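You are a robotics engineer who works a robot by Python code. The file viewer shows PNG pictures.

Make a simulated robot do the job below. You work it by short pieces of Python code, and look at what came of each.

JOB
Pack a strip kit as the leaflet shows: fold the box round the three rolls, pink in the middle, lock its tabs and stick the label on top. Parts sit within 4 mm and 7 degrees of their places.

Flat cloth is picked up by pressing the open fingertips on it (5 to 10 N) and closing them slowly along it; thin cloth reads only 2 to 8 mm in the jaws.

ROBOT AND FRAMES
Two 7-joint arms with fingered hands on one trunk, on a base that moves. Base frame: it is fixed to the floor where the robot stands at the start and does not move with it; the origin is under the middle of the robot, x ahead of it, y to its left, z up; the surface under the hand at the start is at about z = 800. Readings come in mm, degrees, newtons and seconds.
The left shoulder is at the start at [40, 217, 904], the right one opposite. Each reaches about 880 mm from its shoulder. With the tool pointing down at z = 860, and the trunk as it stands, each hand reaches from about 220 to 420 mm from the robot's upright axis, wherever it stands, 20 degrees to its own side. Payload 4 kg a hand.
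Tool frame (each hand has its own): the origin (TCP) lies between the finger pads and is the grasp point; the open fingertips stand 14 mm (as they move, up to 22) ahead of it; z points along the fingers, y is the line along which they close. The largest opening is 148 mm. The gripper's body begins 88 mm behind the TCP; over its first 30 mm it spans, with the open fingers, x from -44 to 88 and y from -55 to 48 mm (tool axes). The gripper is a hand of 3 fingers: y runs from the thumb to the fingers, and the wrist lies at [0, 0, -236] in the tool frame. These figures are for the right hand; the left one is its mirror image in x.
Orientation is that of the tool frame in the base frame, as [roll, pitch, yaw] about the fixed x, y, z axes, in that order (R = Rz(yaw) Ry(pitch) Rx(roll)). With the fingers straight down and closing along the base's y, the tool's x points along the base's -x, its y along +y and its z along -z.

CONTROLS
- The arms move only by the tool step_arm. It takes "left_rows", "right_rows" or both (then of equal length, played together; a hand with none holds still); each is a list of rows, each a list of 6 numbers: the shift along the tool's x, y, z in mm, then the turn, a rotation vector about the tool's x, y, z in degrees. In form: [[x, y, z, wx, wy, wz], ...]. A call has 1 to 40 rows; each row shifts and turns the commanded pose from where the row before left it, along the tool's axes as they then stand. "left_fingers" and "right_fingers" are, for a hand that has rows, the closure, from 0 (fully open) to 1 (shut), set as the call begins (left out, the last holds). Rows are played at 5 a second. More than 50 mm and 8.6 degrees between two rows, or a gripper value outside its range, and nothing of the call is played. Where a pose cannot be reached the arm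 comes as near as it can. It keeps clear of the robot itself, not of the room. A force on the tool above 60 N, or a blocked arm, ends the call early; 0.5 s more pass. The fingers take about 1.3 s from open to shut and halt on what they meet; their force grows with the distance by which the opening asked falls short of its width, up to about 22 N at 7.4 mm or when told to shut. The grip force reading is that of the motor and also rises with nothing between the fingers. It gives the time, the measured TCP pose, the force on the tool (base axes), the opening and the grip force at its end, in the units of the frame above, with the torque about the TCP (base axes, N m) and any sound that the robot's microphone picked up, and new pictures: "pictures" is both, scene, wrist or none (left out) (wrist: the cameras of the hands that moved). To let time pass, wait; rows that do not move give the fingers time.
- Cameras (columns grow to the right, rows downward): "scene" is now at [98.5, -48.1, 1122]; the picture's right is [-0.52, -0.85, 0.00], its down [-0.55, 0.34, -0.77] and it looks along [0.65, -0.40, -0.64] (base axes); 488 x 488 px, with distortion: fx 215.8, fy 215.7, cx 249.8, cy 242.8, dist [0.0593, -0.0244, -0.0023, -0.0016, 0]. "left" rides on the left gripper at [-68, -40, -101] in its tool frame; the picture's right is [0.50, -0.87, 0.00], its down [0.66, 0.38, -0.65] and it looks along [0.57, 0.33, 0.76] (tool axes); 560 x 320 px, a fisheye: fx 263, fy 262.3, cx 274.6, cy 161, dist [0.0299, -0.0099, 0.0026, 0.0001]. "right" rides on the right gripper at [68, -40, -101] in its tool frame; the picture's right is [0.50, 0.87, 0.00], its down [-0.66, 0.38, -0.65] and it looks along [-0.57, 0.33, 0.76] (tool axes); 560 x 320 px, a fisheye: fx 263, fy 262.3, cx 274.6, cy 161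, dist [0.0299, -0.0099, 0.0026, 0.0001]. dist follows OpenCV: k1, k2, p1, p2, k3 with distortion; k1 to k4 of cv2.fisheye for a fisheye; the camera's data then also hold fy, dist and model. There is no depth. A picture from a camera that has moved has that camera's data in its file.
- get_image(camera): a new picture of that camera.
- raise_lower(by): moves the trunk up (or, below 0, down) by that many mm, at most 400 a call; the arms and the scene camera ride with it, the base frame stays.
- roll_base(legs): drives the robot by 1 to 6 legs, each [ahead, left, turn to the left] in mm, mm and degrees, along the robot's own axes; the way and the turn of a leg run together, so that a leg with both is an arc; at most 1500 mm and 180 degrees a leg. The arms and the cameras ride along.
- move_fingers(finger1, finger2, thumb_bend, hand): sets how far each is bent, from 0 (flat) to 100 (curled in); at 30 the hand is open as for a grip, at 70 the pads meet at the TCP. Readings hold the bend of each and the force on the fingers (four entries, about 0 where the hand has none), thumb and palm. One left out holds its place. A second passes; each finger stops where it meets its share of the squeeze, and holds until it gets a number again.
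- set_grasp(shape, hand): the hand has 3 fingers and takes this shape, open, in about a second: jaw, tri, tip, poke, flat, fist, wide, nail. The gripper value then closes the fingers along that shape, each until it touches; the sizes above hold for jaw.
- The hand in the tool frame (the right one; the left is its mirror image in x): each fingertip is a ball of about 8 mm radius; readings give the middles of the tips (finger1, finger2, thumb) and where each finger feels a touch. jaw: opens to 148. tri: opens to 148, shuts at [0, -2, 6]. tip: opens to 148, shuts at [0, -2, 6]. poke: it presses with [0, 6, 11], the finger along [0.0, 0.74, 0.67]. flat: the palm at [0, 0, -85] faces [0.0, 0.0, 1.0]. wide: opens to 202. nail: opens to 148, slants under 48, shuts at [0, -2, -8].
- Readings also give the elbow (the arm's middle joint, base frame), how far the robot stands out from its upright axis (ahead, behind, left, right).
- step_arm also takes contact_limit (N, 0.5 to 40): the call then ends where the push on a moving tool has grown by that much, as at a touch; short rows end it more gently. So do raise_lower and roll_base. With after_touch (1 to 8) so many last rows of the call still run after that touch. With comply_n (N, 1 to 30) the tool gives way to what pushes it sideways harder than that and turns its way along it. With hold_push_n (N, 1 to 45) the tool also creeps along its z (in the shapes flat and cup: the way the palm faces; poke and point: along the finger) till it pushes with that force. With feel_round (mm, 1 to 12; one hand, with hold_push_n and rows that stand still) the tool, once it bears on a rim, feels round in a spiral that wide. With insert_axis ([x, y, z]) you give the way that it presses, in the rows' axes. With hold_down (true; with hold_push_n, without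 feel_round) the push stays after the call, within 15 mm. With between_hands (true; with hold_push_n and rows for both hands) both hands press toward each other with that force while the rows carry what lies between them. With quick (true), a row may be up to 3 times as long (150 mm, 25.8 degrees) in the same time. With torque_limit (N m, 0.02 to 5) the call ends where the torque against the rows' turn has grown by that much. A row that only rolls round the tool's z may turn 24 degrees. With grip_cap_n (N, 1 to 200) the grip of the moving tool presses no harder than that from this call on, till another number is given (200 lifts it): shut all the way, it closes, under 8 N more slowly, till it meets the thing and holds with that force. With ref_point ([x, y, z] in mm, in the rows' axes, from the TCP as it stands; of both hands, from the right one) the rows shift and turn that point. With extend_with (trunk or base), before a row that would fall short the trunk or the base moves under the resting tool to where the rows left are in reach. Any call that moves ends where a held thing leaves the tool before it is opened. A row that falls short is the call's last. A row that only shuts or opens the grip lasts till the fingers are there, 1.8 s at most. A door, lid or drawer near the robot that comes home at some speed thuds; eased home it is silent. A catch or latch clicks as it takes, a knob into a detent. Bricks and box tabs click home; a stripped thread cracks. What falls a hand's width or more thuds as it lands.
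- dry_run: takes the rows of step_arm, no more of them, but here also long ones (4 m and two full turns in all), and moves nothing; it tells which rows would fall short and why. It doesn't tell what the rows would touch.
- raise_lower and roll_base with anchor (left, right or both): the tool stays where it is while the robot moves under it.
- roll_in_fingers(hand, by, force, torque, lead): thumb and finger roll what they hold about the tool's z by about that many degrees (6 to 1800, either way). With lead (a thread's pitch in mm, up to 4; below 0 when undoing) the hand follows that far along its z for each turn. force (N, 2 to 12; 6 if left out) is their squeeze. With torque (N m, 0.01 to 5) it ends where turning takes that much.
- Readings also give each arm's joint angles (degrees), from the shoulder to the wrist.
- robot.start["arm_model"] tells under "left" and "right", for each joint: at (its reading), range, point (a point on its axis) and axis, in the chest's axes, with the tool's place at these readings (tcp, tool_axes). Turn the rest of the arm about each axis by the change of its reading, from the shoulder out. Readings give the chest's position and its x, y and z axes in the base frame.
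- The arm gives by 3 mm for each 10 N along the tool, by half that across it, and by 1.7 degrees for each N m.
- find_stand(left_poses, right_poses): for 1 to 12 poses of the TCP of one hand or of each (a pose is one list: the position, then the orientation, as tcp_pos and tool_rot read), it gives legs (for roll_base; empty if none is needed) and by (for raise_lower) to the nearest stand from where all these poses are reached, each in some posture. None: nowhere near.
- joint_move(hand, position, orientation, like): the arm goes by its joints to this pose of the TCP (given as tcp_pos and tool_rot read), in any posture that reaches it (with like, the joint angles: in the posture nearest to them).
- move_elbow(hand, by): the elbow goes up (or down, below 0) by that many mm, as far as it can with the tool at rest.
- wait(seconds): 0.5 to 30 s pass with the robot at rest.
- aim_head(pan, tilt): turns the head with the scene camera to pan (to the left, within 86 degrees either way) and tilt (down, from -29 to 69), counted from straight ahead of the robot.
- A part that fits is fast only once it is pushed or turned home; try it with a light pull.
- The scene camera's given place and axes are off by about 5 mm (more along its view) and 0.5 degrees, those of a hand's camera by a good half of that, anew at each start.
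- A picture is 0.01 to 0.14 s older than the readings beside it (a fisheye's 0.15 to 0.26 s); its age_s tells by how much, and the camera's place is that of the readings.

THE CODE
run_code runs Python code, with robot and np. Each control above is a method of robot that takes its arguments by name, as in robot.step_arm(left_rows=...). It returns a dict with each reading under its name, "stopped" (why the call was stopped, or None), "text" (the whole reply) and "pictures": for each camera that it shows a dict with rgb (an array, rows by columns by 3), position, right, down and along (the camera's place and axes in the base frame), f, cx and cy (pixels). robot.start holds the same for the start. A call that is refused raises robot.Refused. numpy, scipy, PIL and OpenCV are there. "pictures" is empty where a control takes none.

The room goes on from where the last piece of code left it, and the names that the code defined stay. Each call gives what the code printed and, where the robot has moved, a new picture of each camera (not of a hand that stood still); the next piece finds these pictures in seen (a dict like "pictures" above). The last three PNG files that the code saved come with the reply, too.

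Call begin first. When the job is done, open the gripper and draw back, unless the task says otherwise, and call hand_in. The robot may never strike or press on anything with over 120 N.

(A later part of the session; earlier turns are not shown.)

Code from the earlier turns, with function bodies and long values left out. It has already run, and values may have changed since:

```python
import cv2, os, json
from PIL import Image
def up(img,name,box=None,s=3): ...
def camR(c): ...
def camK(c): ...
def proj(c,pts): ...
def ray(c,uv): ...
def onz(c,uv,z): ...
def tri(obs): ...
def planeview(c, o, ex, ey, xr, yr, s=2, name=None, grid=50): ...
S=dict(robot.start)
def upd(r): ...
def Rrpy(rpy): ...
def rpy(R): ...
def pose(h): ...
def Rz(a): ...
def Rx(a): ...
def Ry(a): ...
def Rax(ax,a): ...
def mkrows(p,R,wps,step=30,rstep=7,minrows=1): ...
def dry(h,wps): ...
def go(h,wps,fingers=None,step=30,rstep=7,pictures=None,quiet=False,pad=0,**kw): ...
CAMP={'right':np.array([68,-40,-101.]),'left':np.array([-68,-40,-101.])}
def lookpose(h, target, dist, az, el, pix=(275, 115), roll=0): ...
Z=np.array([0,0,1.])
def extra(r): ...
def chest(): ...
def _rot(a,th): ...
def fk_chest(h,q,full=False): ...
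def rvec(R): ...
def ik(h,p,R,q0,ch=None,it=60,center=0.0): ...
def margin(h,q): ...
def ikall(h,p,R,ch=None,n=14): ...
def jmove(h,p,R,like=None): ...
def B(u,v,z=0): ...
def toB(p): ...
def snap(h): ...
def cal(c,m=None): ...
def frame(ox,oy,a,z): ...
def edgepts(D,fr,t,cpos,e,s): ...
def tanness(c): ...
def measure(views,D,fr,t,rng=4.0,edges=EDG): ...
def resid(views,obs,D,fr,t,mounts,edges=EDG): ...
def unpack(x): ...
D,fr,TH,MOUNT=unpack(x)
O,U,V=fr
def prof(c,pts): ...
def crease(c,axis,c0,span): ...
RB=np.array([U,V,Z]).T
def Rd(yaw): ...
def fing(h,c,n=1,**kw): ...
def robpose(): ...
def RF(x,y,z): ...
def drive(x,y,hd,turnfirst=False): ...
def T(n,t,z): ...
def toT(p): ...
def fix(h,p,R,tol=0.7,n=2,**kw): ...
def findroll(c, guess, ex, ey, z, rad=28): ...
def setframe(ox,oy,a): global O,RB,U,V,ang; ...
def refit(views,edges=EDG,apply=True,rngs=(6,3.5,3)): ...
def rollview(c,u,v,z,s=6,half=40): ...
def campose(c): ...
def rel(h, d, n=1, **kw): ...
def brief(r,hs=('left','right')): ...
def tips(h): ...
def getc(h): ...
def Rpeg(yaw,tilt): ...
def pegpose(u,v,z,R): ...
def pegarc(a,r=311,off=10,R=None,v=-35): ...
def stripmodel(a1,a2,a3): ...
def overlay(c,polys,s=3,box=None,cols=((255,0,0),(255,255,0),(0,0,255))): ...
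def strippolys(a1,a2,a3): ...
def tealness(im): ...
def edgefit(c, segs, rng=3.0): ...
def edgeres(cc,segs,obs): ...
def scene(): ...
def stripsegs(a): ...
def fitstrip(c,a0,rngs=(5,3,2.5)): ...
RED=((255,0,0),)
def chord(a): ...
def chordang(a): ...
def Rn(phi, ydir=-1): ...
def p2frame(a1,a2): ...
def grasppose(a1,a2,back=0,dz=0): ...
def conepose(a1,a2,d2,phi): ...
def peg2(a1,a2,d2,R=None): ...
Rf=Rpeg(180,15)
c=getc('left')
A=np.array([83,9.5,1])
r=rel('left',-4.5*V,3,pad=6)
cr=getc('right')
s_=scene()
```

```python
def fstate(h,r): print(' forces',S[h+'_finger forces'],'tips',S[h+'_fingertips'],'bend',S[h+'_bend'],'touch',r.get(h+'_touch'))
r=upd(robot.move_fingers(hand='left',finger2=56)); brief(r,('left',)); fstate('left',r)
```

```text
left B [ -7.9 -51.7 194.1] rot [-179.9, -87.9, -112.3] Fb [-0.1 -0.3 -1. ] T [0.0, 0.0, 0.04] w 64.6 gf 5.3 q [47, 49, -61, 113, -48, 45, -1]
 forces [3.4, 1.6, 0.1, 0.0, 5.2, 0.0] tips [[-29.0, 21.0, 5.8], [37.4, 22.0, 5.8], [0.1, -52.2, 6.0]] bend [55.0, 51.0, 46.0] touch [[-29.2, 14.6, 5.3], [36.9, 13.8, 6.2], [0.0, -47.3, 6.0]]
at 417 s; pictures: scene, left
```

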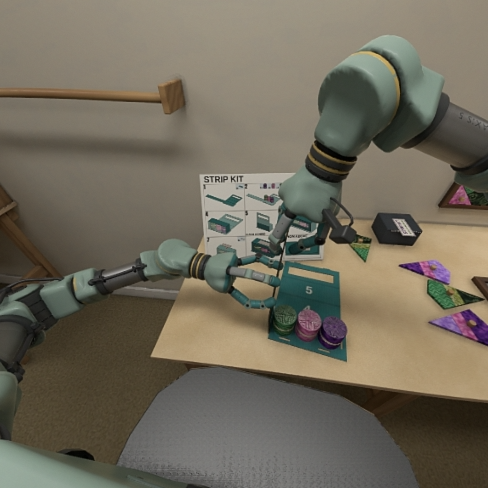

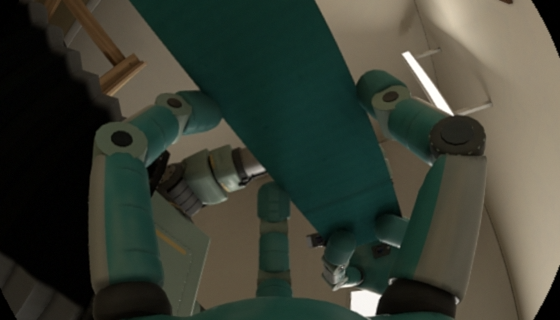

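```python
r=upd(robot.step_arm(left_rows=[[0]*6]*4,grip_cap_n=8)); fstate('left',r)
fing('right',0.62,2)
r=go('right',[(B(0,-34.4,360),Rf)],step=15,quiet=True)
r=go('right',[(B(200,-34,370),Rf),(B(330,-50,230),Rpeg(200,30))],step=35,fingers=0.3); fstate('left',r)
s_=scene()
Image.fromarray(overlay(s_,[[(0,-78.6,0),(195.7,-78.6,0),(195.7,0,3)],[(0,0,3),(0,210,3),(184.3,210,3),(184.3,0,3)]],5,(200,190,360,370),RED)).save('b.png')
```

```text
forces [3.5, 1.6, 0.0, 0.0, 5.2, 0.0] tips [[-29.0, 21.0, 5.8], [37.4, 22.0, 5.8], [0.1, -52.2, 6.0]] bend [55.0, 51.0, 46.0] touch [[-29.5, 15.0, 5.7], [37.0, 15.0, 6.8], [-0.9, -46.9, 5.7]]
right B [331.1 -50.6 229.1] rot [150.0, 0.5, 177.7] Fb [ 0.1 -0.7  0. ] T [0.01, 0.0, -0.01] w 101.4 gf 0.2 q [88, 73, -73, 109, -95, 113, 77]
 forces [3.5, 1.6, 0.0, 0.0, 5.2, 0.0] tips [[-29.0, 21.0, 5.8], [37.4, 22.0, 5.8], [0.1, -52.2, 6.0]] bend [55.0, 51.0, 46.0] touch [[-28.5, 14.8, 6.6], [37.0, 15.2, 5.7], [-0.2, -46.8, 5.9]]
at 425 s; pictures: scene, right, b.png
```

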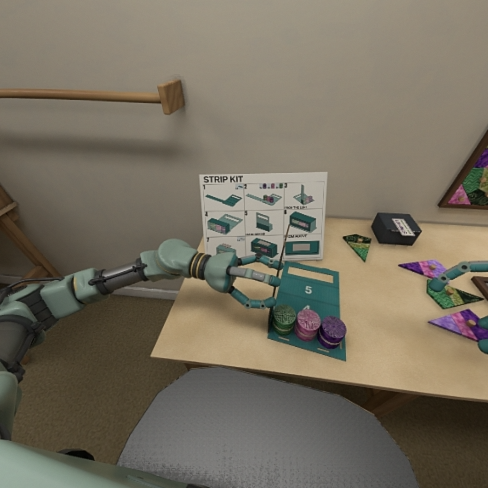

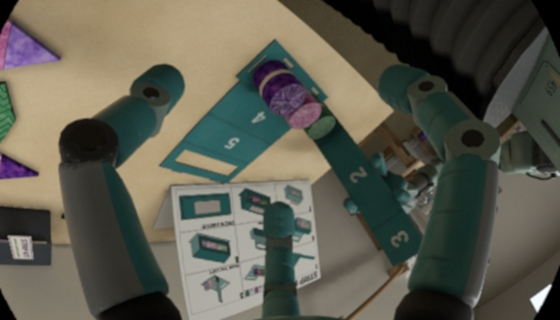

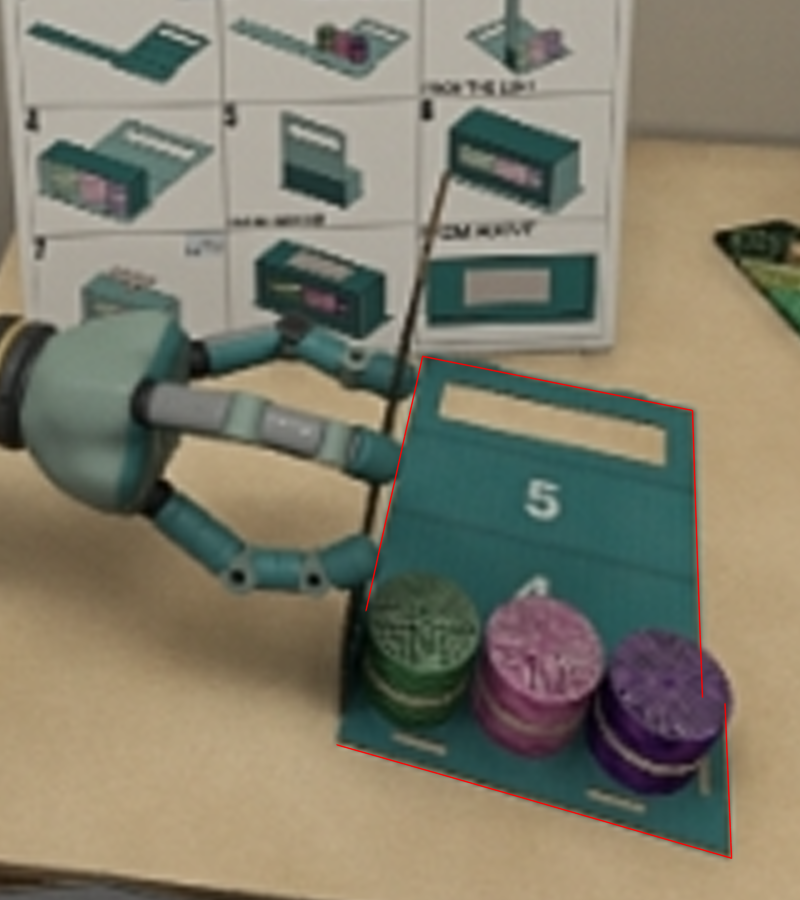

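```python
t=lookpose('right',B(70,-35,70),360,38,22,pix=(275,130)); print(toB(t[0]),toB(t[0]+t[1]@CAMP['right']),toB(t[0]-236*t[1][:,2])); print(dry('right',[t]))
print([(round(o[0]),o[1].round().tolist(),toB(o[2]).round().tolist()) for o in ikall('right',*t)[:3]])
t2=lookpose('right',B(70,-35,70),380,50,25,pix=(275,130)); print(toB(t2[0]),toB(t2[0]+t2[1]@CAMP['right']),toB(t2[0]-236*t2[1][:,2])); print(dry('right',[t2]))
```

```text
[ 253.5 -141.1  165. ] [ 359.7 -200.9  204.9] [ 367.7 -206.5  360.9]
right hand would fall short: row 4 (row 4: joint 4 at its end (1 is at the shoulder); short by 33.0 mm and 7.0 degrees; the last pose is in reach with the trunk moved by -200.0 mm; with extend_with the robot looks for a place from which the rows are in reach)
right fingertips at the last pose, as now bent (base frame): [[100.0, -336.0, 945.0], [191.0, -331.0, 995.0], [164.0, -417.0, 946.0]]
[]
[ 283.8 -104.5  184.4] [ 397.9 -140.3  230.6] [ 399.2 -141.6  386.9]
every row is in reach
right fingertips at the last pose, as now bent (base frame): [[118.0, -390.0, 966.0], [207.0, -364.0, 1012.0], [197.0, -455.0, 966.0]]
at 425 s; pictures: scene
```

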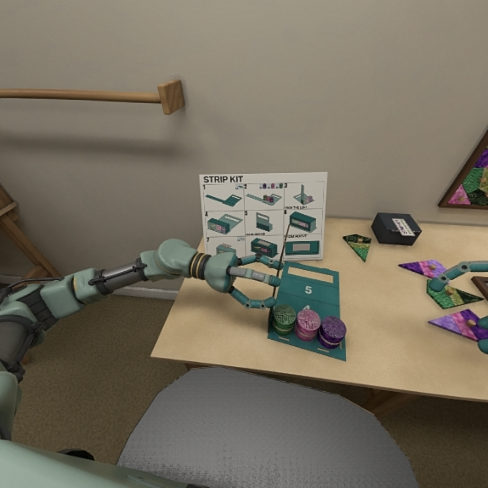

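```python
tw=(t2[0]+40*U-10*Z,t2[1]); go('right',tw,step=30,fingers=0.1)
def p2tool(h='left'):
    p,R=pose(h); d=RB.T@R[:,0]; c=toB(p+R@np.array([-GDD,-16.2,5.8])); e=toB(p+R@np.array([184.7-GDD,-16.2,5.8]))
    return c,e,np.degrees(np.arctan2(d[2],d[0]))
GDD=123
print(p2tool())
def turn2(deg,lift=0.0,du=0.0,per=3.0,pad=2,**kw):
    n=int(np.ceil(abs(deg)/per)); p,R=pose('left'); rows=[]
    for i in range(n):
        rows.append([float(x) for x in R.T@(lift*Z+du*U)/n]+[0,-deg/n,0]); R=R@Ry(-deg/n)
    r=upd(robot.step_arm(left_rows=rows+[[0]*6]*pad,ref_point=[-GDD,-16.2,5.8],**kw)); brief(r,('left',)); fstate('left',r); print(' crease2, crease3, slope',p2tool()); return r
BASEPOLY=[[(0,-65.5,0),(0,-78.6,0),(195.7,-78.6,0),(195.7,0,0)],[(0,0,3),(0,210,3),(184.3,210,3),(184.3,0,3)]]
c0=snap('right')
r=turn2(35,lift=0.6)
cr=getc('right'); s_=scene(); A=fitstrip(s_,[86,41,0],rngs=(4,3))
Image.fromarray(np.vstack([overlay(c0,strippolys(86,6,0)+BASEPOLY,3,(130,30,430,260),RED),overlay(cr,strippolys(86,41,0)+BASEPOLY,3,(130,30,430,260),RED)])[::-1,::-1]).save('a.png')
Image.fromarray(overlay(s_,strippolys(86,41,0)+BASEPOLY,5,(220,190,400,370),RED)).save('b.png')
```

```text
right B [ 322.  -102.6  175.6] rot [163.4, 26.3, -163.5] Fb [ 0.1  0.  -0.4] T [0.04, -0.02, -0.03] w 131.6 gf 0.2 q [77, 91, -71, 135, -94, 78, 72]
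(array([ -5.2, -35.3,  71.3]), array([  1.9, -35.3, 255.8]), np.float64(87.80008443694986))
left B [ 62.7 -51.7 172.3] rot [-179.8, -53.1, -112.6] Fb [1.  0.1 0.2] T [0.0, -0.03, 0.0] w 64.3 gf 5.2 q [88, 38, -94, 121, -89, 40, 59]
 forces [3.4, 1.7, 0.0, 0.1, 5.0, 0.0] tips [[-27.6, 21.3, 5.0], [37.4, 22.0, 5.8], [0.1, -52.2, 6.0]] bend [55.0, 51.0, 46.0] touch [[-28.0, 15.1, 6.1], [36.4, 15.2, 6.4], [0.3, -47.5, 6.5]]
 crease2, crease3, slope (array([ -6.4, -35. ,  70.5]), array([104.5, -35.8, 218.2]), np.float64(53.100662941957175))
strip angles [84.9 41.5  2.9] n per seg [8, 0, 0, 5, 6, 8]
at 430 s; pictures: scene, right, left, a.png, b.png
```

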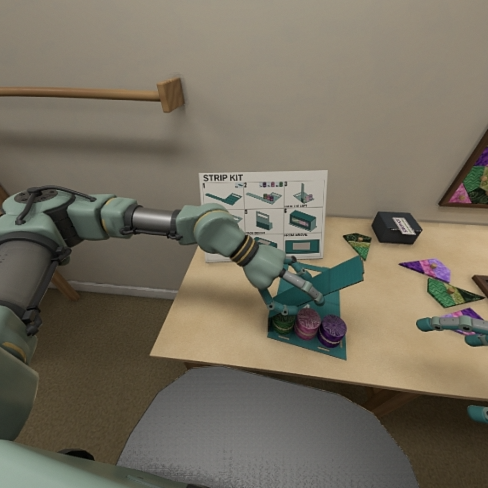

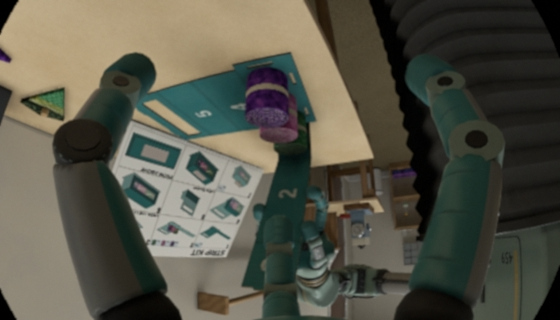

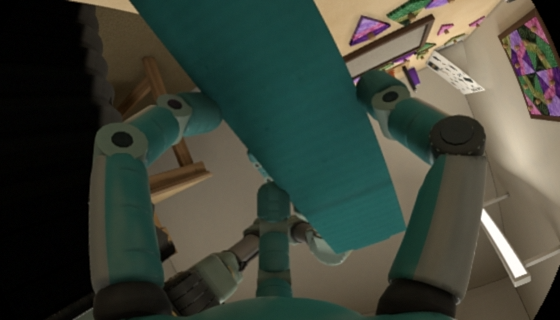

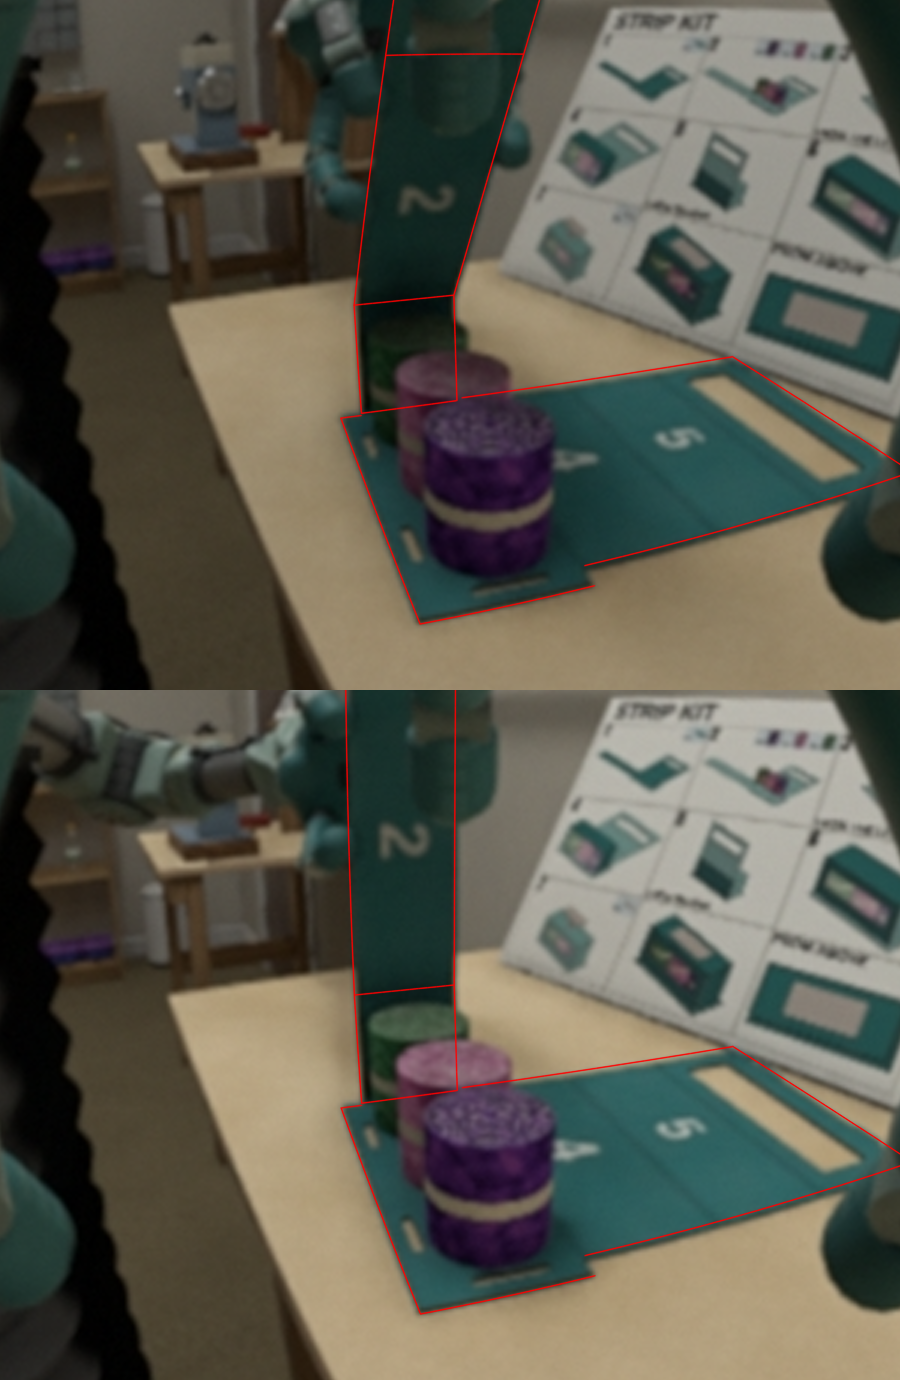

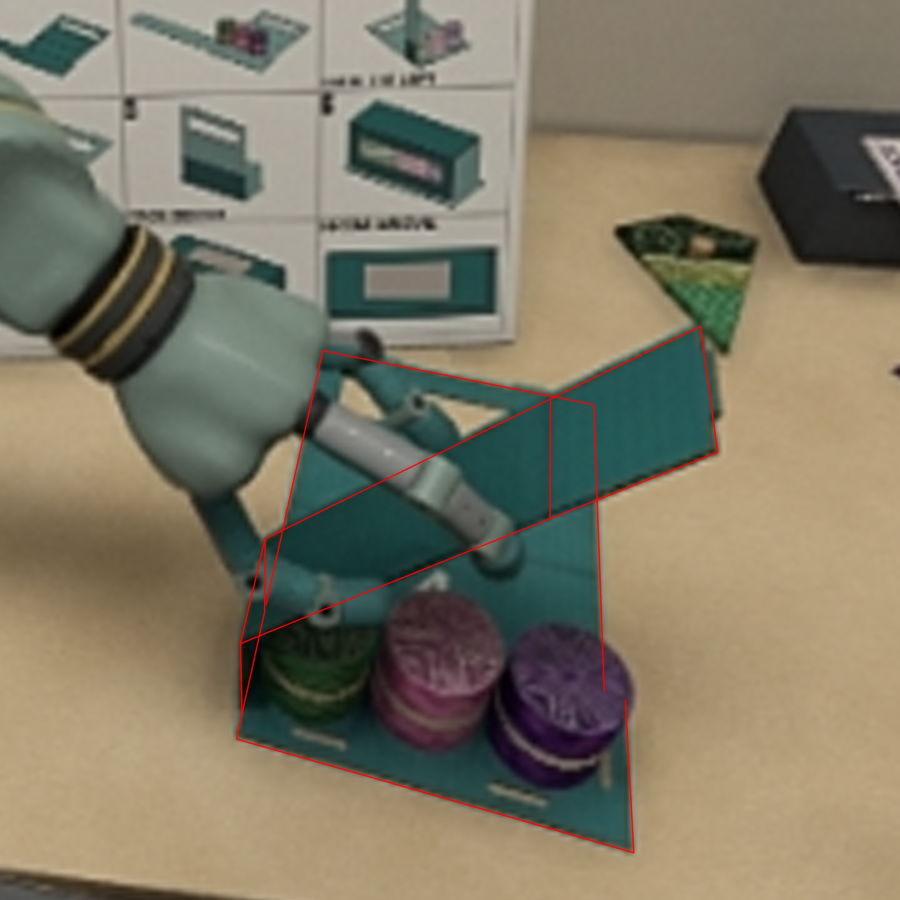

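```python
r=upd(robot.move_fingers(hand='left',finger2=58,thumb_bend=52)); brief(r,('left',)); fstate('left',r)
r=turn2(39,lift=1.0)
cr=getc('right'); s_=scene(); A=fitstrip(s_,[86,80,0],rngs=(4,3))
Image.fromarray(overlay(cr,strippolys(*A)+BASEPOLY,3,(130,30,430,260),RED)[::-1,::-1]).save('a.png')
Image.fromarray(overlay(s_,strippolys(*A)+BASEPOLY,5,(220,190,400,370),RED)).save('b.png')
```

```text
left B [ 62.8 -51.6 172.1] rot [-179.9, -53.1, -112.5] Fb [-0.1  0.8 -0.6] T [-0.02, 0.02, -0.03] w 63.6 gf 6.8 q [88, 38, -94, 121, -89, 40, 59]
 forces [4.3, 2.5, 0.0, 0.0, 7.5, 0.0] tips [[-27.9, 21.7, 5.9], [36.4, 21.3, 7.5], [-0.1, -52.2, 6.2]] bend [55.0, 52.0, 46.0] touch [[-28.3, 15.9, 6.2], [36.0, 16.4, 7.6], [0.3, -46.0, 5.3]]
left B [109.5 -51.5 107.7] rot [-179.7, -13.8, -112.5] Fb [0.3 1.  0.9] T [-0.06, -0.01, 0.0] w 63.6 gf 6.8 q [105, 7, -110, 108, -99, 64, 76]
 forces [4.1, 2.6, 0.1, 0.0, 7.3, 0.1] tips [[-27.9, 21.7, 5.9], [34.9, 22.3, 6.5], [-0.1, -52.2, 6.2]] bend [55.0, 52.0, 46.0] touch [[-28.1, 16.2, 5.9], [35.2, 15.7, 7.3], [0.3, -45.8, 6.1]]
 crease2, crease3, slope (array([ -8.5, -34.6,  72.8]), array([170.9, -35.5, 116.9]), np.float64(13.800179236450633))
strip angles [84.3 81.8  1.4] n per seg [8, 0, 0, 0, 8, 8]
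at 434 s; pictures: scene, left, a.png, b.png
```

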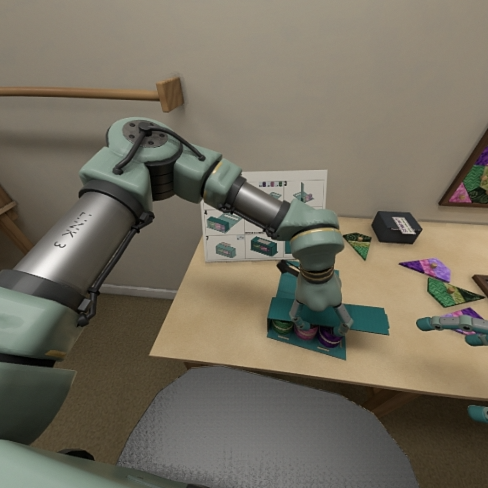

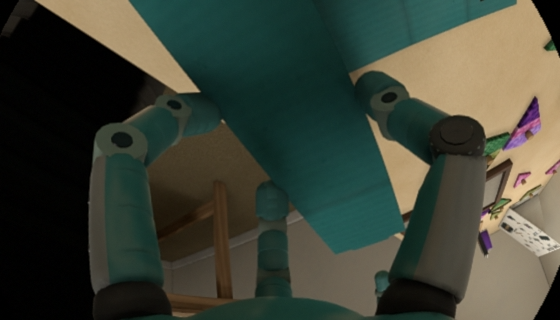

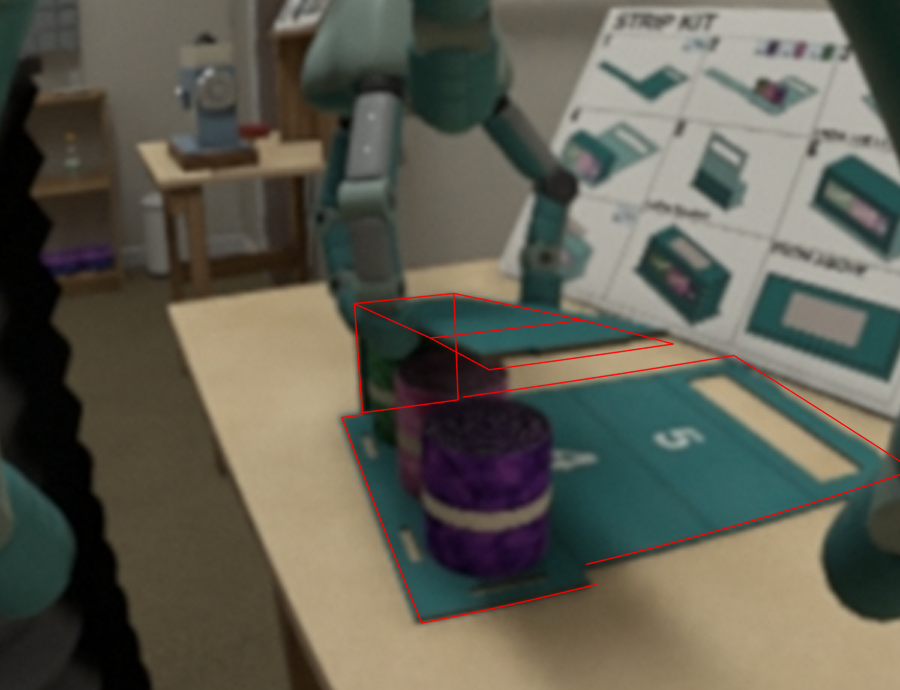

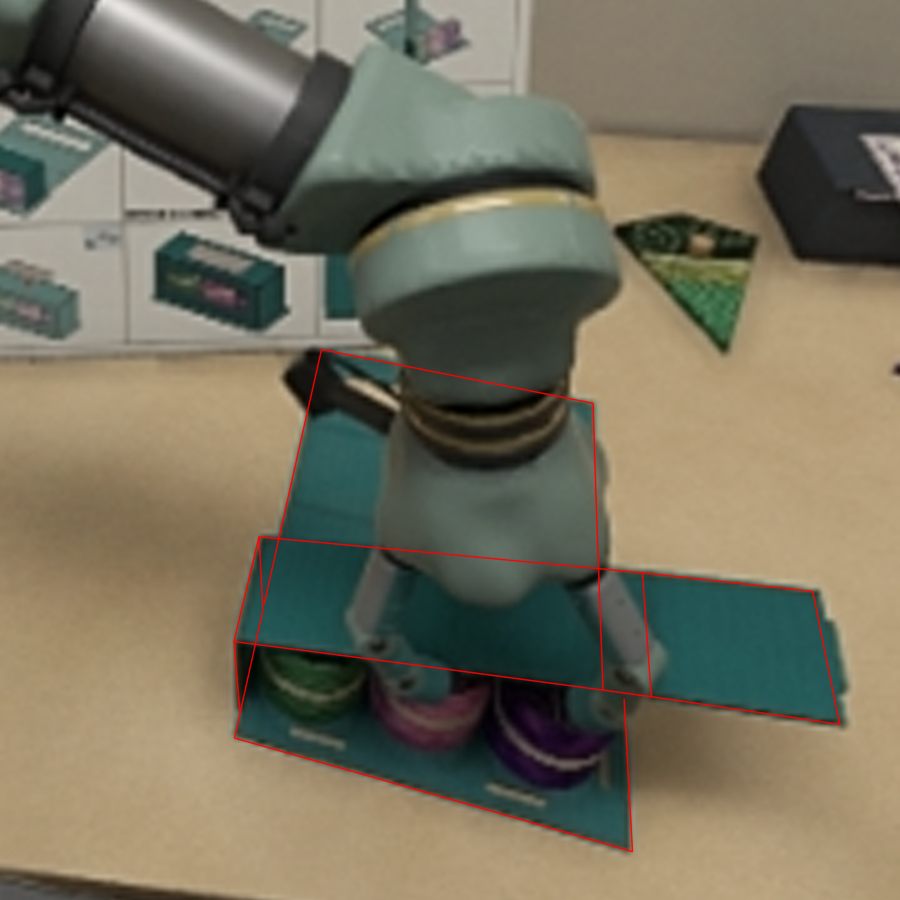

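```python
CL=np.array([[6.5,4,6],[-6.5,4,6],[0,-7,6.]])
def cone3(c3,beta,rad,tilt,gap=0,v=-34.4):
    R=Rpeg(180,tilt); b=np.radians(beta); d=np.array([np.cos(b),0,np.sin(b)]); n=np.array([-np.sin(b),0,np.cos(b)])
    tp=CL@R.T@RB; k=np.argmin(tp@n); sel=tp[np.abs(tp@n-(tp@n).min())<0.5].mean(0)
    q=np.array([c3[0],v,c3[1]])+rad*d+(9.5+gap)*n-sel*[1,0,1]
    return (B(*q),R)
r=rel('left',3*U,2,pad=1); print(p2tool())
c3=(175.5,117.0)
arc3=[cone3(c3,b,52,np.interp(b,[-70,14],[55,35])) for b in(14,0,-14,-28,-42,-56,-70)]
print([toB(w[0]) for w in arc3])
pre=[(B(290,-34,190),Rpeg(180,35)),cone3(c3,14,52,35,gap=15)]
print(dry('right',pre+arc3+[(B(199,-34.4,35),Rpeg(180,55))]))
r=go('right',pre[:1],step=30,fingers=1.0,grip_cap_n=4,pad=3)
r=go('right',pre[1:],step=15,pad=2); fstate('right',r); fstate('left',r)
cr=getc('right'); Image.fromarray(overlay(cr,strippolys(87,79,0)+BASEPOLY,2,None,RED)[::-1,::-1]).save('a.png')
```

```text
(array([ -4.4, -34.2,  71.3]), array([174.9, -35.2, 115.4]), np.float64(13.800179236450633))
[array([221.4, -34.4, 147.7]), array([225.7, -34.4, 135.5]), array([227. , -34.4, 122.8]), array([225.2, -34.4, 110.2]), array([220.3, -34.4,  98.5]), array([219.6, -34.4,  79.8]), array([209.4, -34.4,  71.6])]
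every row is in reach
right fingertips at the last pose, as now bent (base frame): [[217.0, -305.0, 863.0], [338.0, -354.0, 863.0], [253.0, -389.0, 771.0]]
right B [290.  -33.4 190.2] rot [145.1, 0.0, 158.1] Fb [-0.8  0.3  0.2] T [0.0, 0.01, -0.01] w 73.1 gf 0.2 q [80, 75, -71, 116, -90, 88, 108]
right B [218.9 -33.2 161.5] rot [145.0, 0.0, 157.4] Fb [-0.7  0.3 -0.4] T [-0.04, 0.01, -0.01] w 3.4 gf 0.0 q [76, 66, -72, 122, -96, 80, 124]
 forces [0.0, 0.0, 0.0, 0.0, 0.0, 0.0] tips [[7.2, 4.5, 6.8], [-7.6, 3.9, 7.2], [0.0, -11.3, 5.7]] bend [70.0, 70.0, 68.0] touch None
 forces [4.0, 2.7, 0.0, 0.0, 7.4, 0.1] tips [[-27.9, 21.7, 5.9], [34.9, 22.3, 6.5], [-0.1, -52.2, 6.2]] bend [55.0, 52.0, 46.0] touch [[-27.8, 15.7, 6.1], [34.5, 16.6, 6.9], [-0.6, -45.9, 5.6]]
at 440 s; pictures: scene, right, a.png
```

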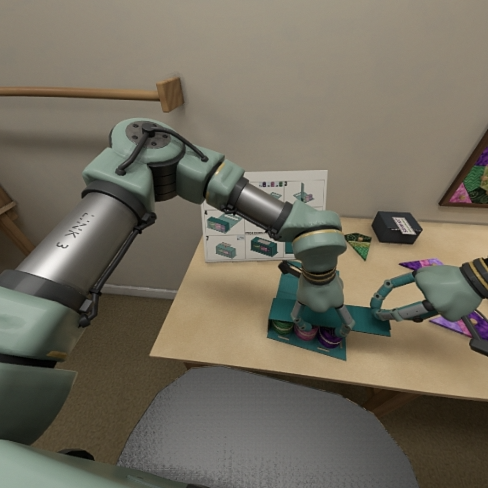

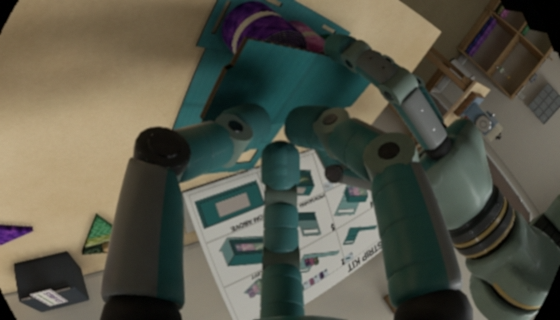

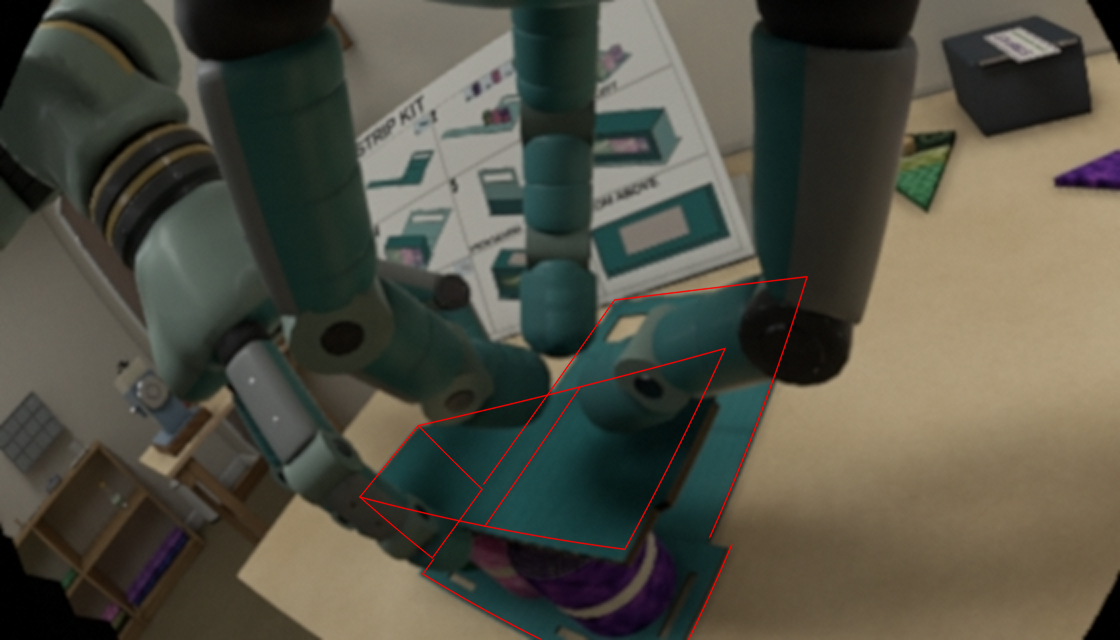

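```python
c3=(175.5,115.5)
def arcp(b,rad=52,gap=0): return cone3(c3,b,rad,np.interp(b,[-70,14],[55,35]),gap)
r=go('right',[arcp(b) for b in(14,3,-8,-19,-30)],step=5,pad=2); fstate('left',r); fstate('right',r)
c1=getc('right')
if S['left_finger forces'][1]>1 and S['left_finger forces'][0]>1:
    r=go('right',[arcp(b) for b in(-40,-50,-60,-68)],step=5,pad=2); fstate('left',r); fstate('right',r)
c2=getc('right'); s_=scene()
Image.fromarray(np.vstack([overlay(c1,strippolys(87,79,44)+BASEPOLY,2,None,RED)[::-1,::-1],overlay(c2,strippolys(87,79,82)+BASEPOLY,2,None,RED)[::-1,::-1]])).save('a.png')
Image.fromarray(overlay(s_,strippolys(87,79,82)+BASEPOLY,5,(240,220,420,380),RED)).save('b.png')
```

```text
right B [224.5 -34.5 109.3] rot [134.5, 0.1, 157.9] Fb [-0.1 -0.4  0.9] T [0.0, 0.0, 0.02] w 0.2 gf 4.6 q [62, 70, -71, 118, -85, 64, 111]
 forces [4.1, 2.8, 0.0, 0.0, 7.2, 0.0] tips [[-27.9, 21.7, 5.9], [34.9, 22.3, 6.5], [-0.1, -52.2, 6.2]] bend [55.0, 52.0, 46.0] touch [[-27.2, 16.0, 5.9], [34.6, 16.1, 7.6], [0.5, -45.5, 5.9]]
 forces [0.0, 0.0, 0.0, 0.1, 0.0, 0.0] tips [[5.8, 2.9, 6.6], [-5.8, 3.5, 7.3], [0.3, -8.0, 6.2]] bend [70.0, 70.0, 70.0] touch None
right B [210.2 -34.8  70.6] rot [125.4, -0.3, 157.8] Fb [ 0.5 -0.7  0.5] T [0.0, 0.01, -0.01] w 0.2 gf 3.5 q [52, 69, -69, 113, -74, 55, 99]
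 forces [4.0, 2.8, 0.0, 0.0, 7.3, 0.0] tips [[-27.9, 21.7, 5.9], [34.9, 22.3, 6.5], [-0.1, -52.2, 6.2]] bend [55.0, 52.0, 46.0] touch [[-28.1, 15.5, 6.1], [34.4, 16.8, 6.6], [-0.4, -45.8, 6.5]]
 forces [0.0, 0.1, 0.0, 0.0, 0.0, 0.0] tips [[5.8, 2.9, 6.6], [-5.8, 3.5, 7.3], [0.3, -8.0, 6.2]] bend [70.0, 70.0, 70.0] touch None
at 447 s; pictures: scene, right, a.png, b.png
```

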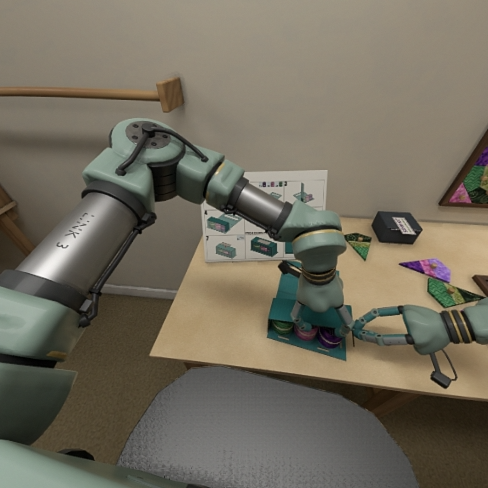

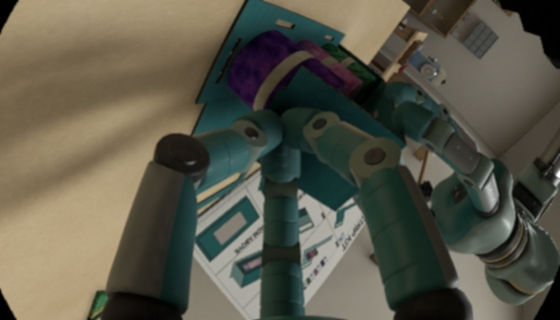

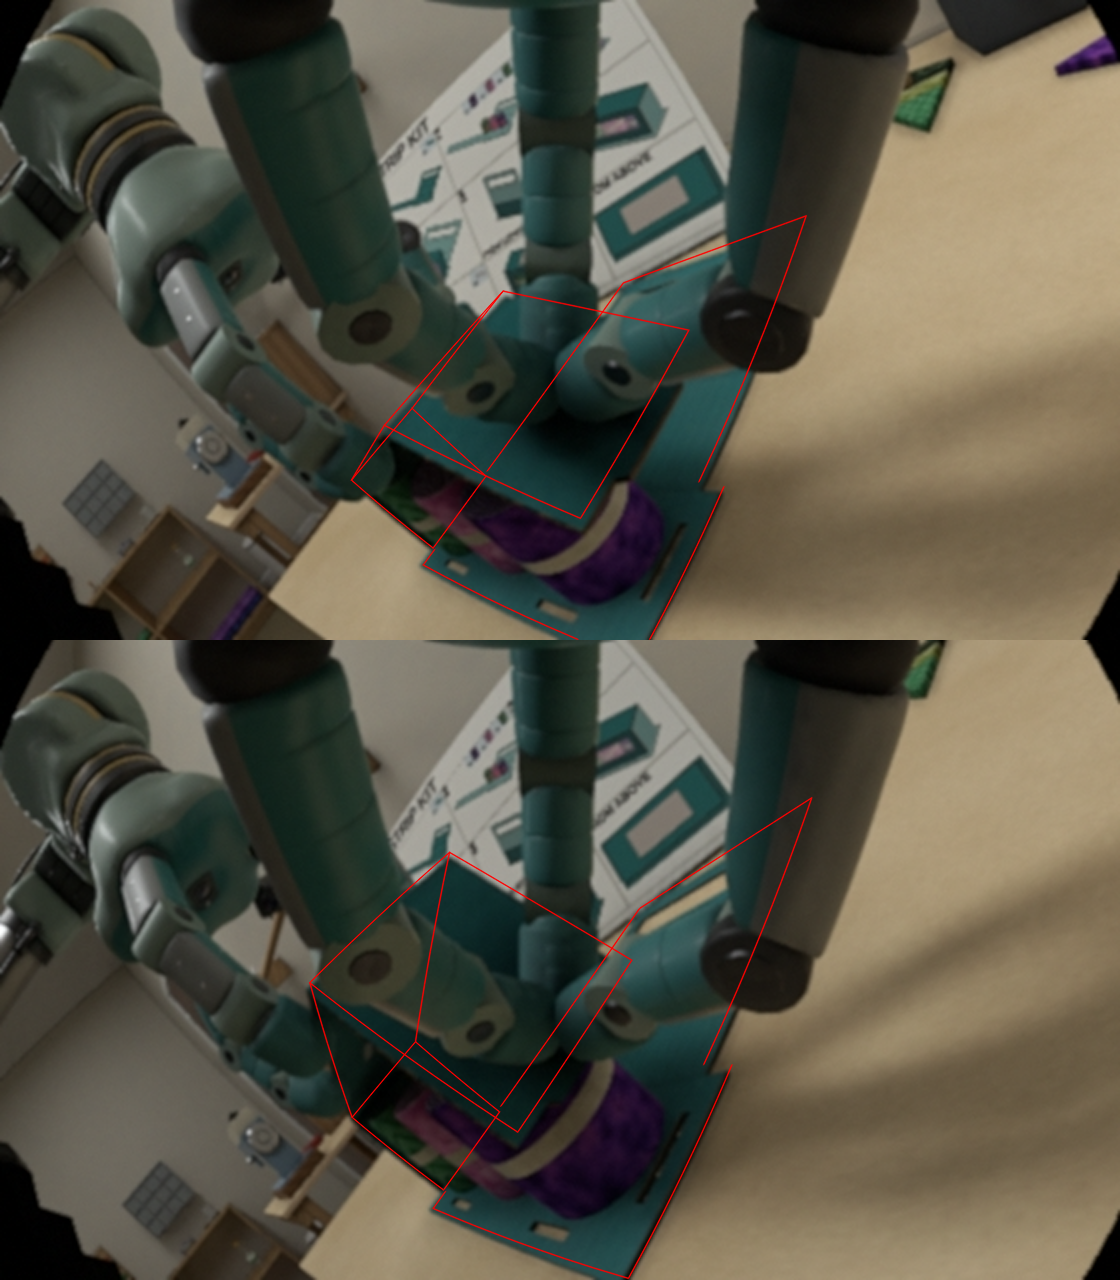

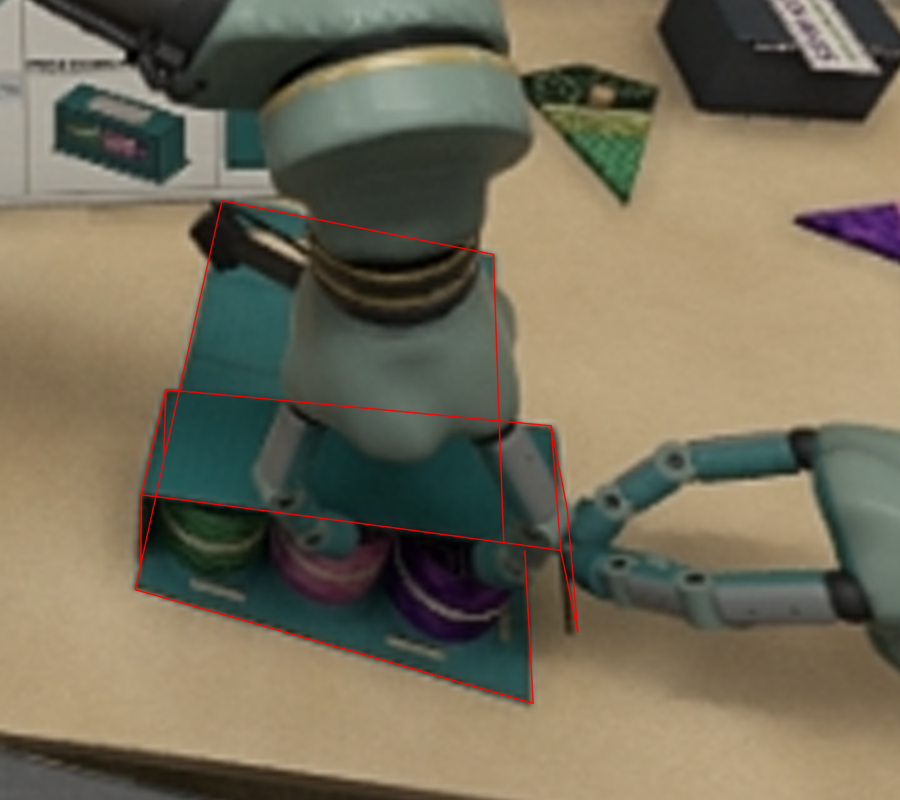

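```python
def turnrows(deg,n,d=np.zeros(3)):
    # left rows: turn about crease 2 (fixed in the tool) plus a base shift d
    p,R=pose('left'); ref=np.array([-GDD,-16.2,5.8]); dR=Ry(-deg/n); rows=[]
    for i in range(n):
        rows.append([float(x) for x in (ref-dR@ref)+R.T@d/n]+[0,-deg/n,0]); R=R@dR
    return rows
def shiftrows(h,d,n):
    p,R=pose(h); return [[float(x) for x in R.T@np.asarray(d,float)/n]+[0,0,0]]*n
def both(lr,rr,pad=2,**kw):
    r=upd(robot.step_arm(left_rows=lr+[[0]*6]*pad,right_rows=rr+[[0]*6]*pad,**kw)); brief(r); return r
w0=arcp(-68); w1=cone3((184,84),-82,45,55)
print(toB(w0[0]),toB(w1[0]))
r=both(turnrows(9.8,10,3*U),shiftrows('right',w1[0]-w0[0],10)); fstate('left',r); print(p2tool())
c2=getc('right'); s_=scene(); A=np.array([89.5,86.5,86])
SLOT=[[(181.9,-52,TH),(187.1,-52,TH),(187.1,-16.5,TH),(181.9,-16.5,TH),(181.9,-52,TH)]]
Image.fromarray(overlay(c2,strippolys(*A)+BASEPOLY+SLOT,5,(170,0,420,220),RED)[::-1,::-1]).save('a.png')
Image.fromarray(overlay(s_,strippolys(*A)+BASEPOLY,5,(240,220,420,380),RED)).save('b.png')
```

```text
[211.  -34.4  71.1] [206.9 -34.4  40.9]
left B [121.3 -51.2  86. ] rot [-179.9, -3.9, -112.4] Fb [-0.5 -1.2 -0.4] T [0.04, 0.04, 0.03] w 63.7 gf 7.3 q [106, -3, -114, 100, -97, 70, 73]
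right B [207.4 -35.2  40.9] rot [125.4, -0.2, 157.8] Fb [ 0.5 -0.8  0.1] T [0.0, 0.02, -0.01] w 0.2 gf 4.2 q [49, 67, -70, 110, -74, 52, 97]
 forces [4.6, 3.0, 0.0, 0.1, 6.7, 0.0] tips [[-27.9, 21.7, 5.9], [34.9, 22.3, 6.5], [-0.1, -52.2, 6.2]] bend [55.0, 52.0, 46.0] touch [[-28.2, 15.4, 6.3], [35.4, 16.4, 6.5], [0.0, -45.5, 5.7]]
(array([ -1. , -34.6,  71.9]), array([183.3, -35.2,  84.4]), np.float64(3.9000231603889817))
at 449 s; pictures: scene, right, left, a.png, b.png
```

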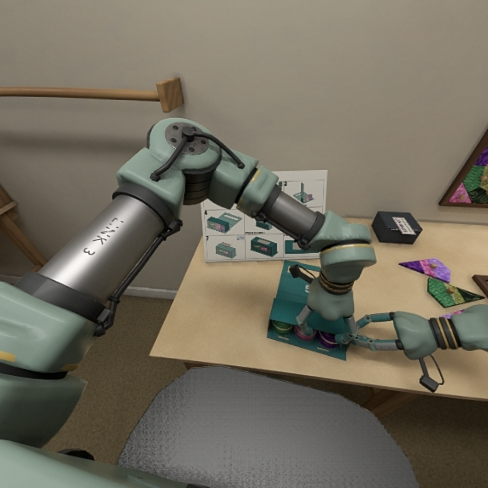

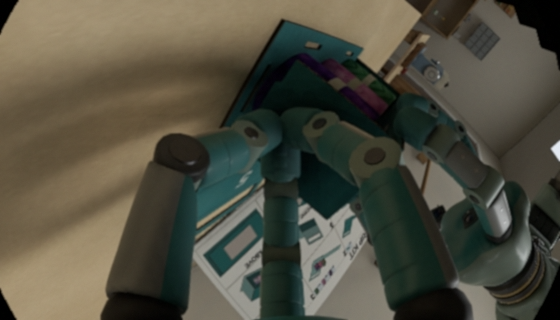

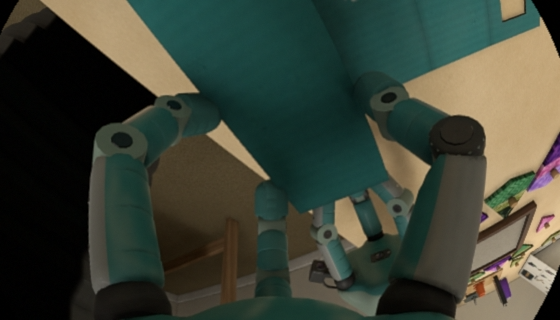

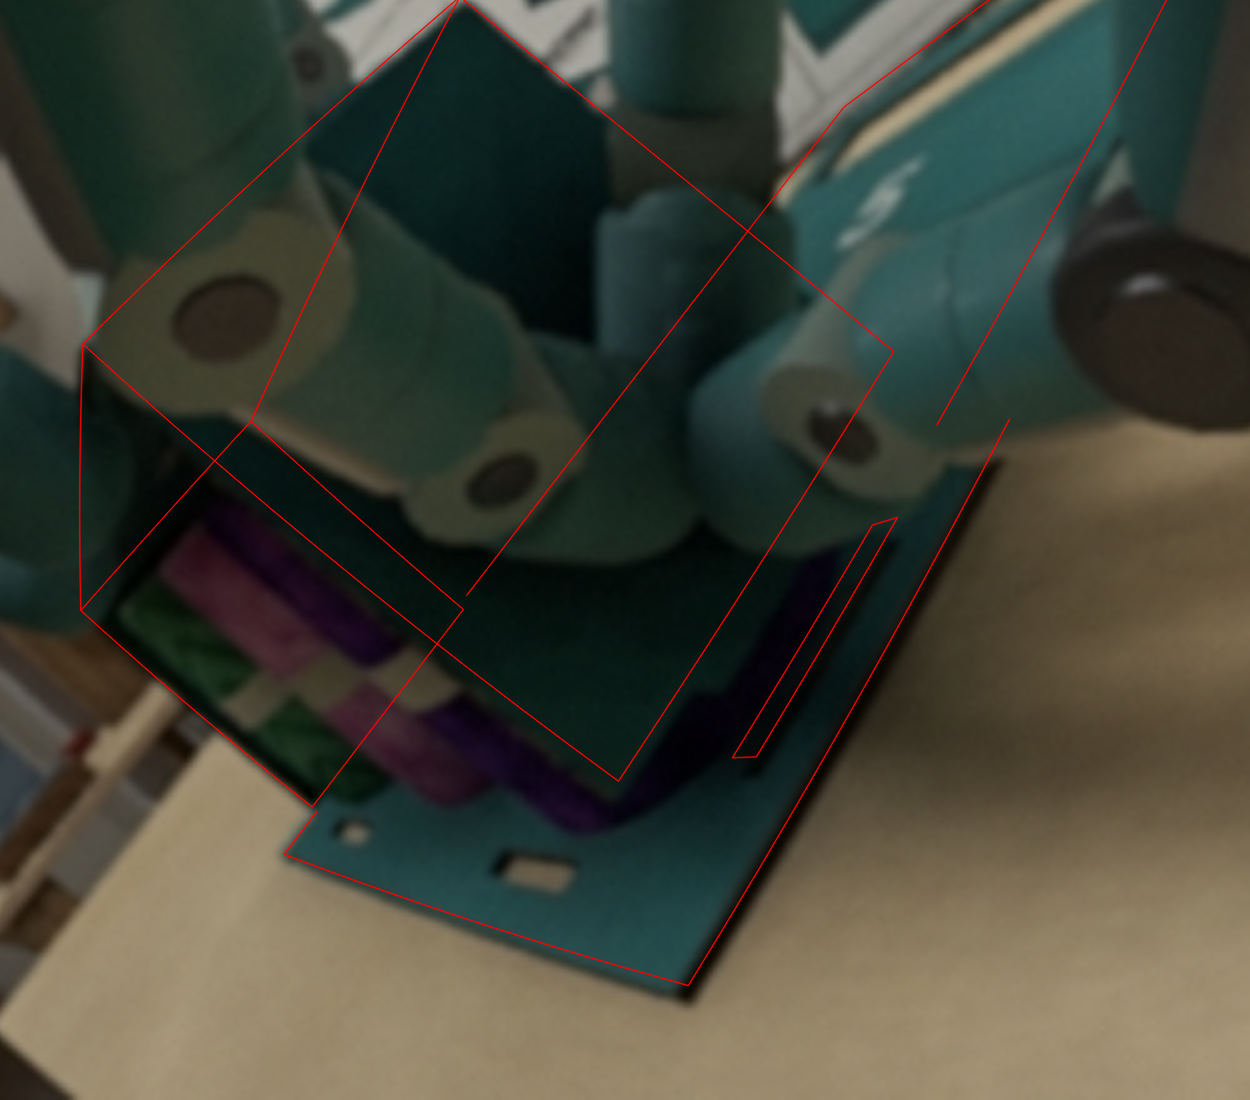

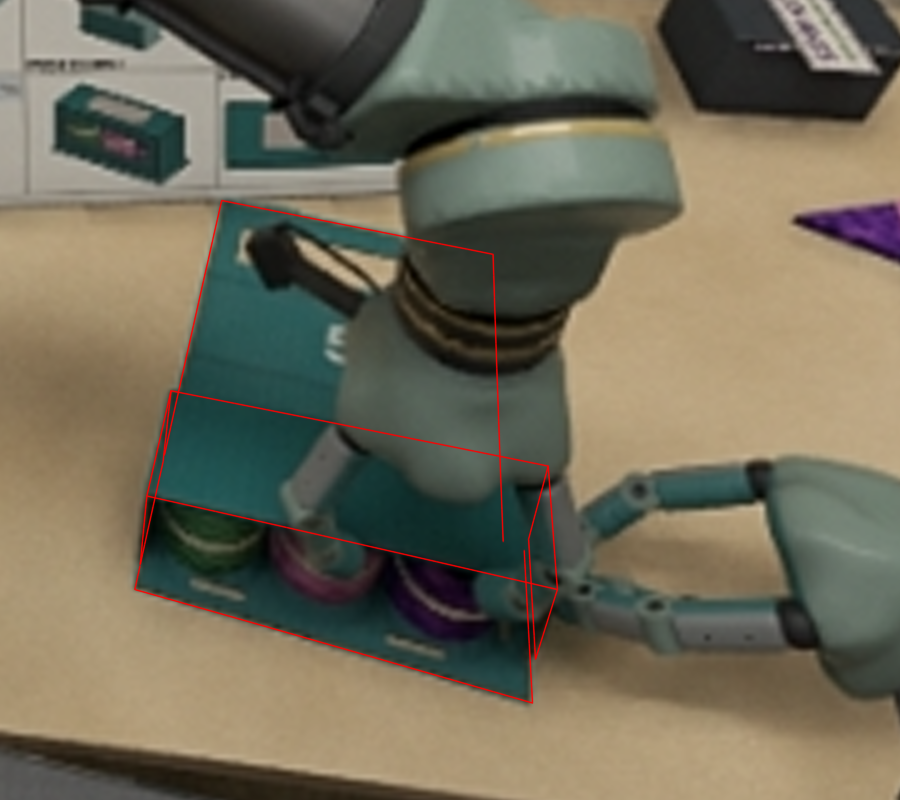

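```python
def bright(c,g=0.55):
    d=dict(c); d['rgb']=(255*(c['rgb']/255.)**g).astype(np.uint8); return d
def upright(c,target,half=35,f=None,size=700,up=None,polys=(),g=0.55):
    # virtual pinhole view aimed at a blank-frame target, z up
    c=cal(c); tw=B(*target); d=tw-c['position']; dist=np.linalg.norm(d); d/=dist
    ex=np.cross(d,Z if up is None else up); ex/=np.linalg.norm(ex); ey=np.cross(ex,d); s=size/(2*half)
    im=planeview(bright(c,g),tw,ex,ey,(-half,half),(-half*0.75,half*0.75),s,grid=0)
    for pl in polys:
        pl=O+np.asarray(pl,float)@RB.T; v=pl-c['position']; k=dist/(v@d); uv=np.c_[((v@ex)*k+half)*s,(half*0.75-(v@ey)*k)*s]
        cv2.polylines(im,[(uv*16).astype(np.int32)],False,(255,0,0),1,cv2.LINE_AA,4)
    return im
r=both(turnrows(2.6,5),shiftrows('right',-7*Z-2*U,5)); fstate('left',r); print(p2tool())
c2=getc('right'); s_=scene()
Image.fromarray(upright(c2,(186,-45,10),45,size=1000)).save('a.png')
Image.fromarray(upright(s_,(184,-50,30),70,size=800,g=0.7)).save('b.png')
```

```text
left B [121.2 -52.7  80.2] rot [-179.8, -1.2, -112.2] Fb [0.3 0.  0.2] T [0.01, 0.07, -0.01] w 63.7 gf 6.8 q [106, -5, -115, 98, -97, 72, 73]
right B [204.4 -35.6  32.9] rot [125.4, -0.2, 157.8] Fb [-0.3 -0.3  0.3] T [-0.02, -0.04, 0.02] w 0.2 gf 3.9 q [48, 66, -71, 110, -74, 52, 96]
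 forces [4.2, 2.9, 0.0, 0.0, 7.0, 0.0] tips [[-27.9, 21.7, 5.9], [34.9, 22.3, 6.5], [-0.1, -52.2, 6.2]] bend [55.0, 52.0, 46.0] touch [[-28.1, 16.0, 6.1], [35.2, 15.4, 6.7], [-0.2, -45.5, 5.2]]
(array([ -1.6, -36.5,  71.9]), array([183.1, -36.5,  75.8]), np.float64(1.2000000009131255))
at 451 s; pictures: scene, right, left, a.png, b.png
```

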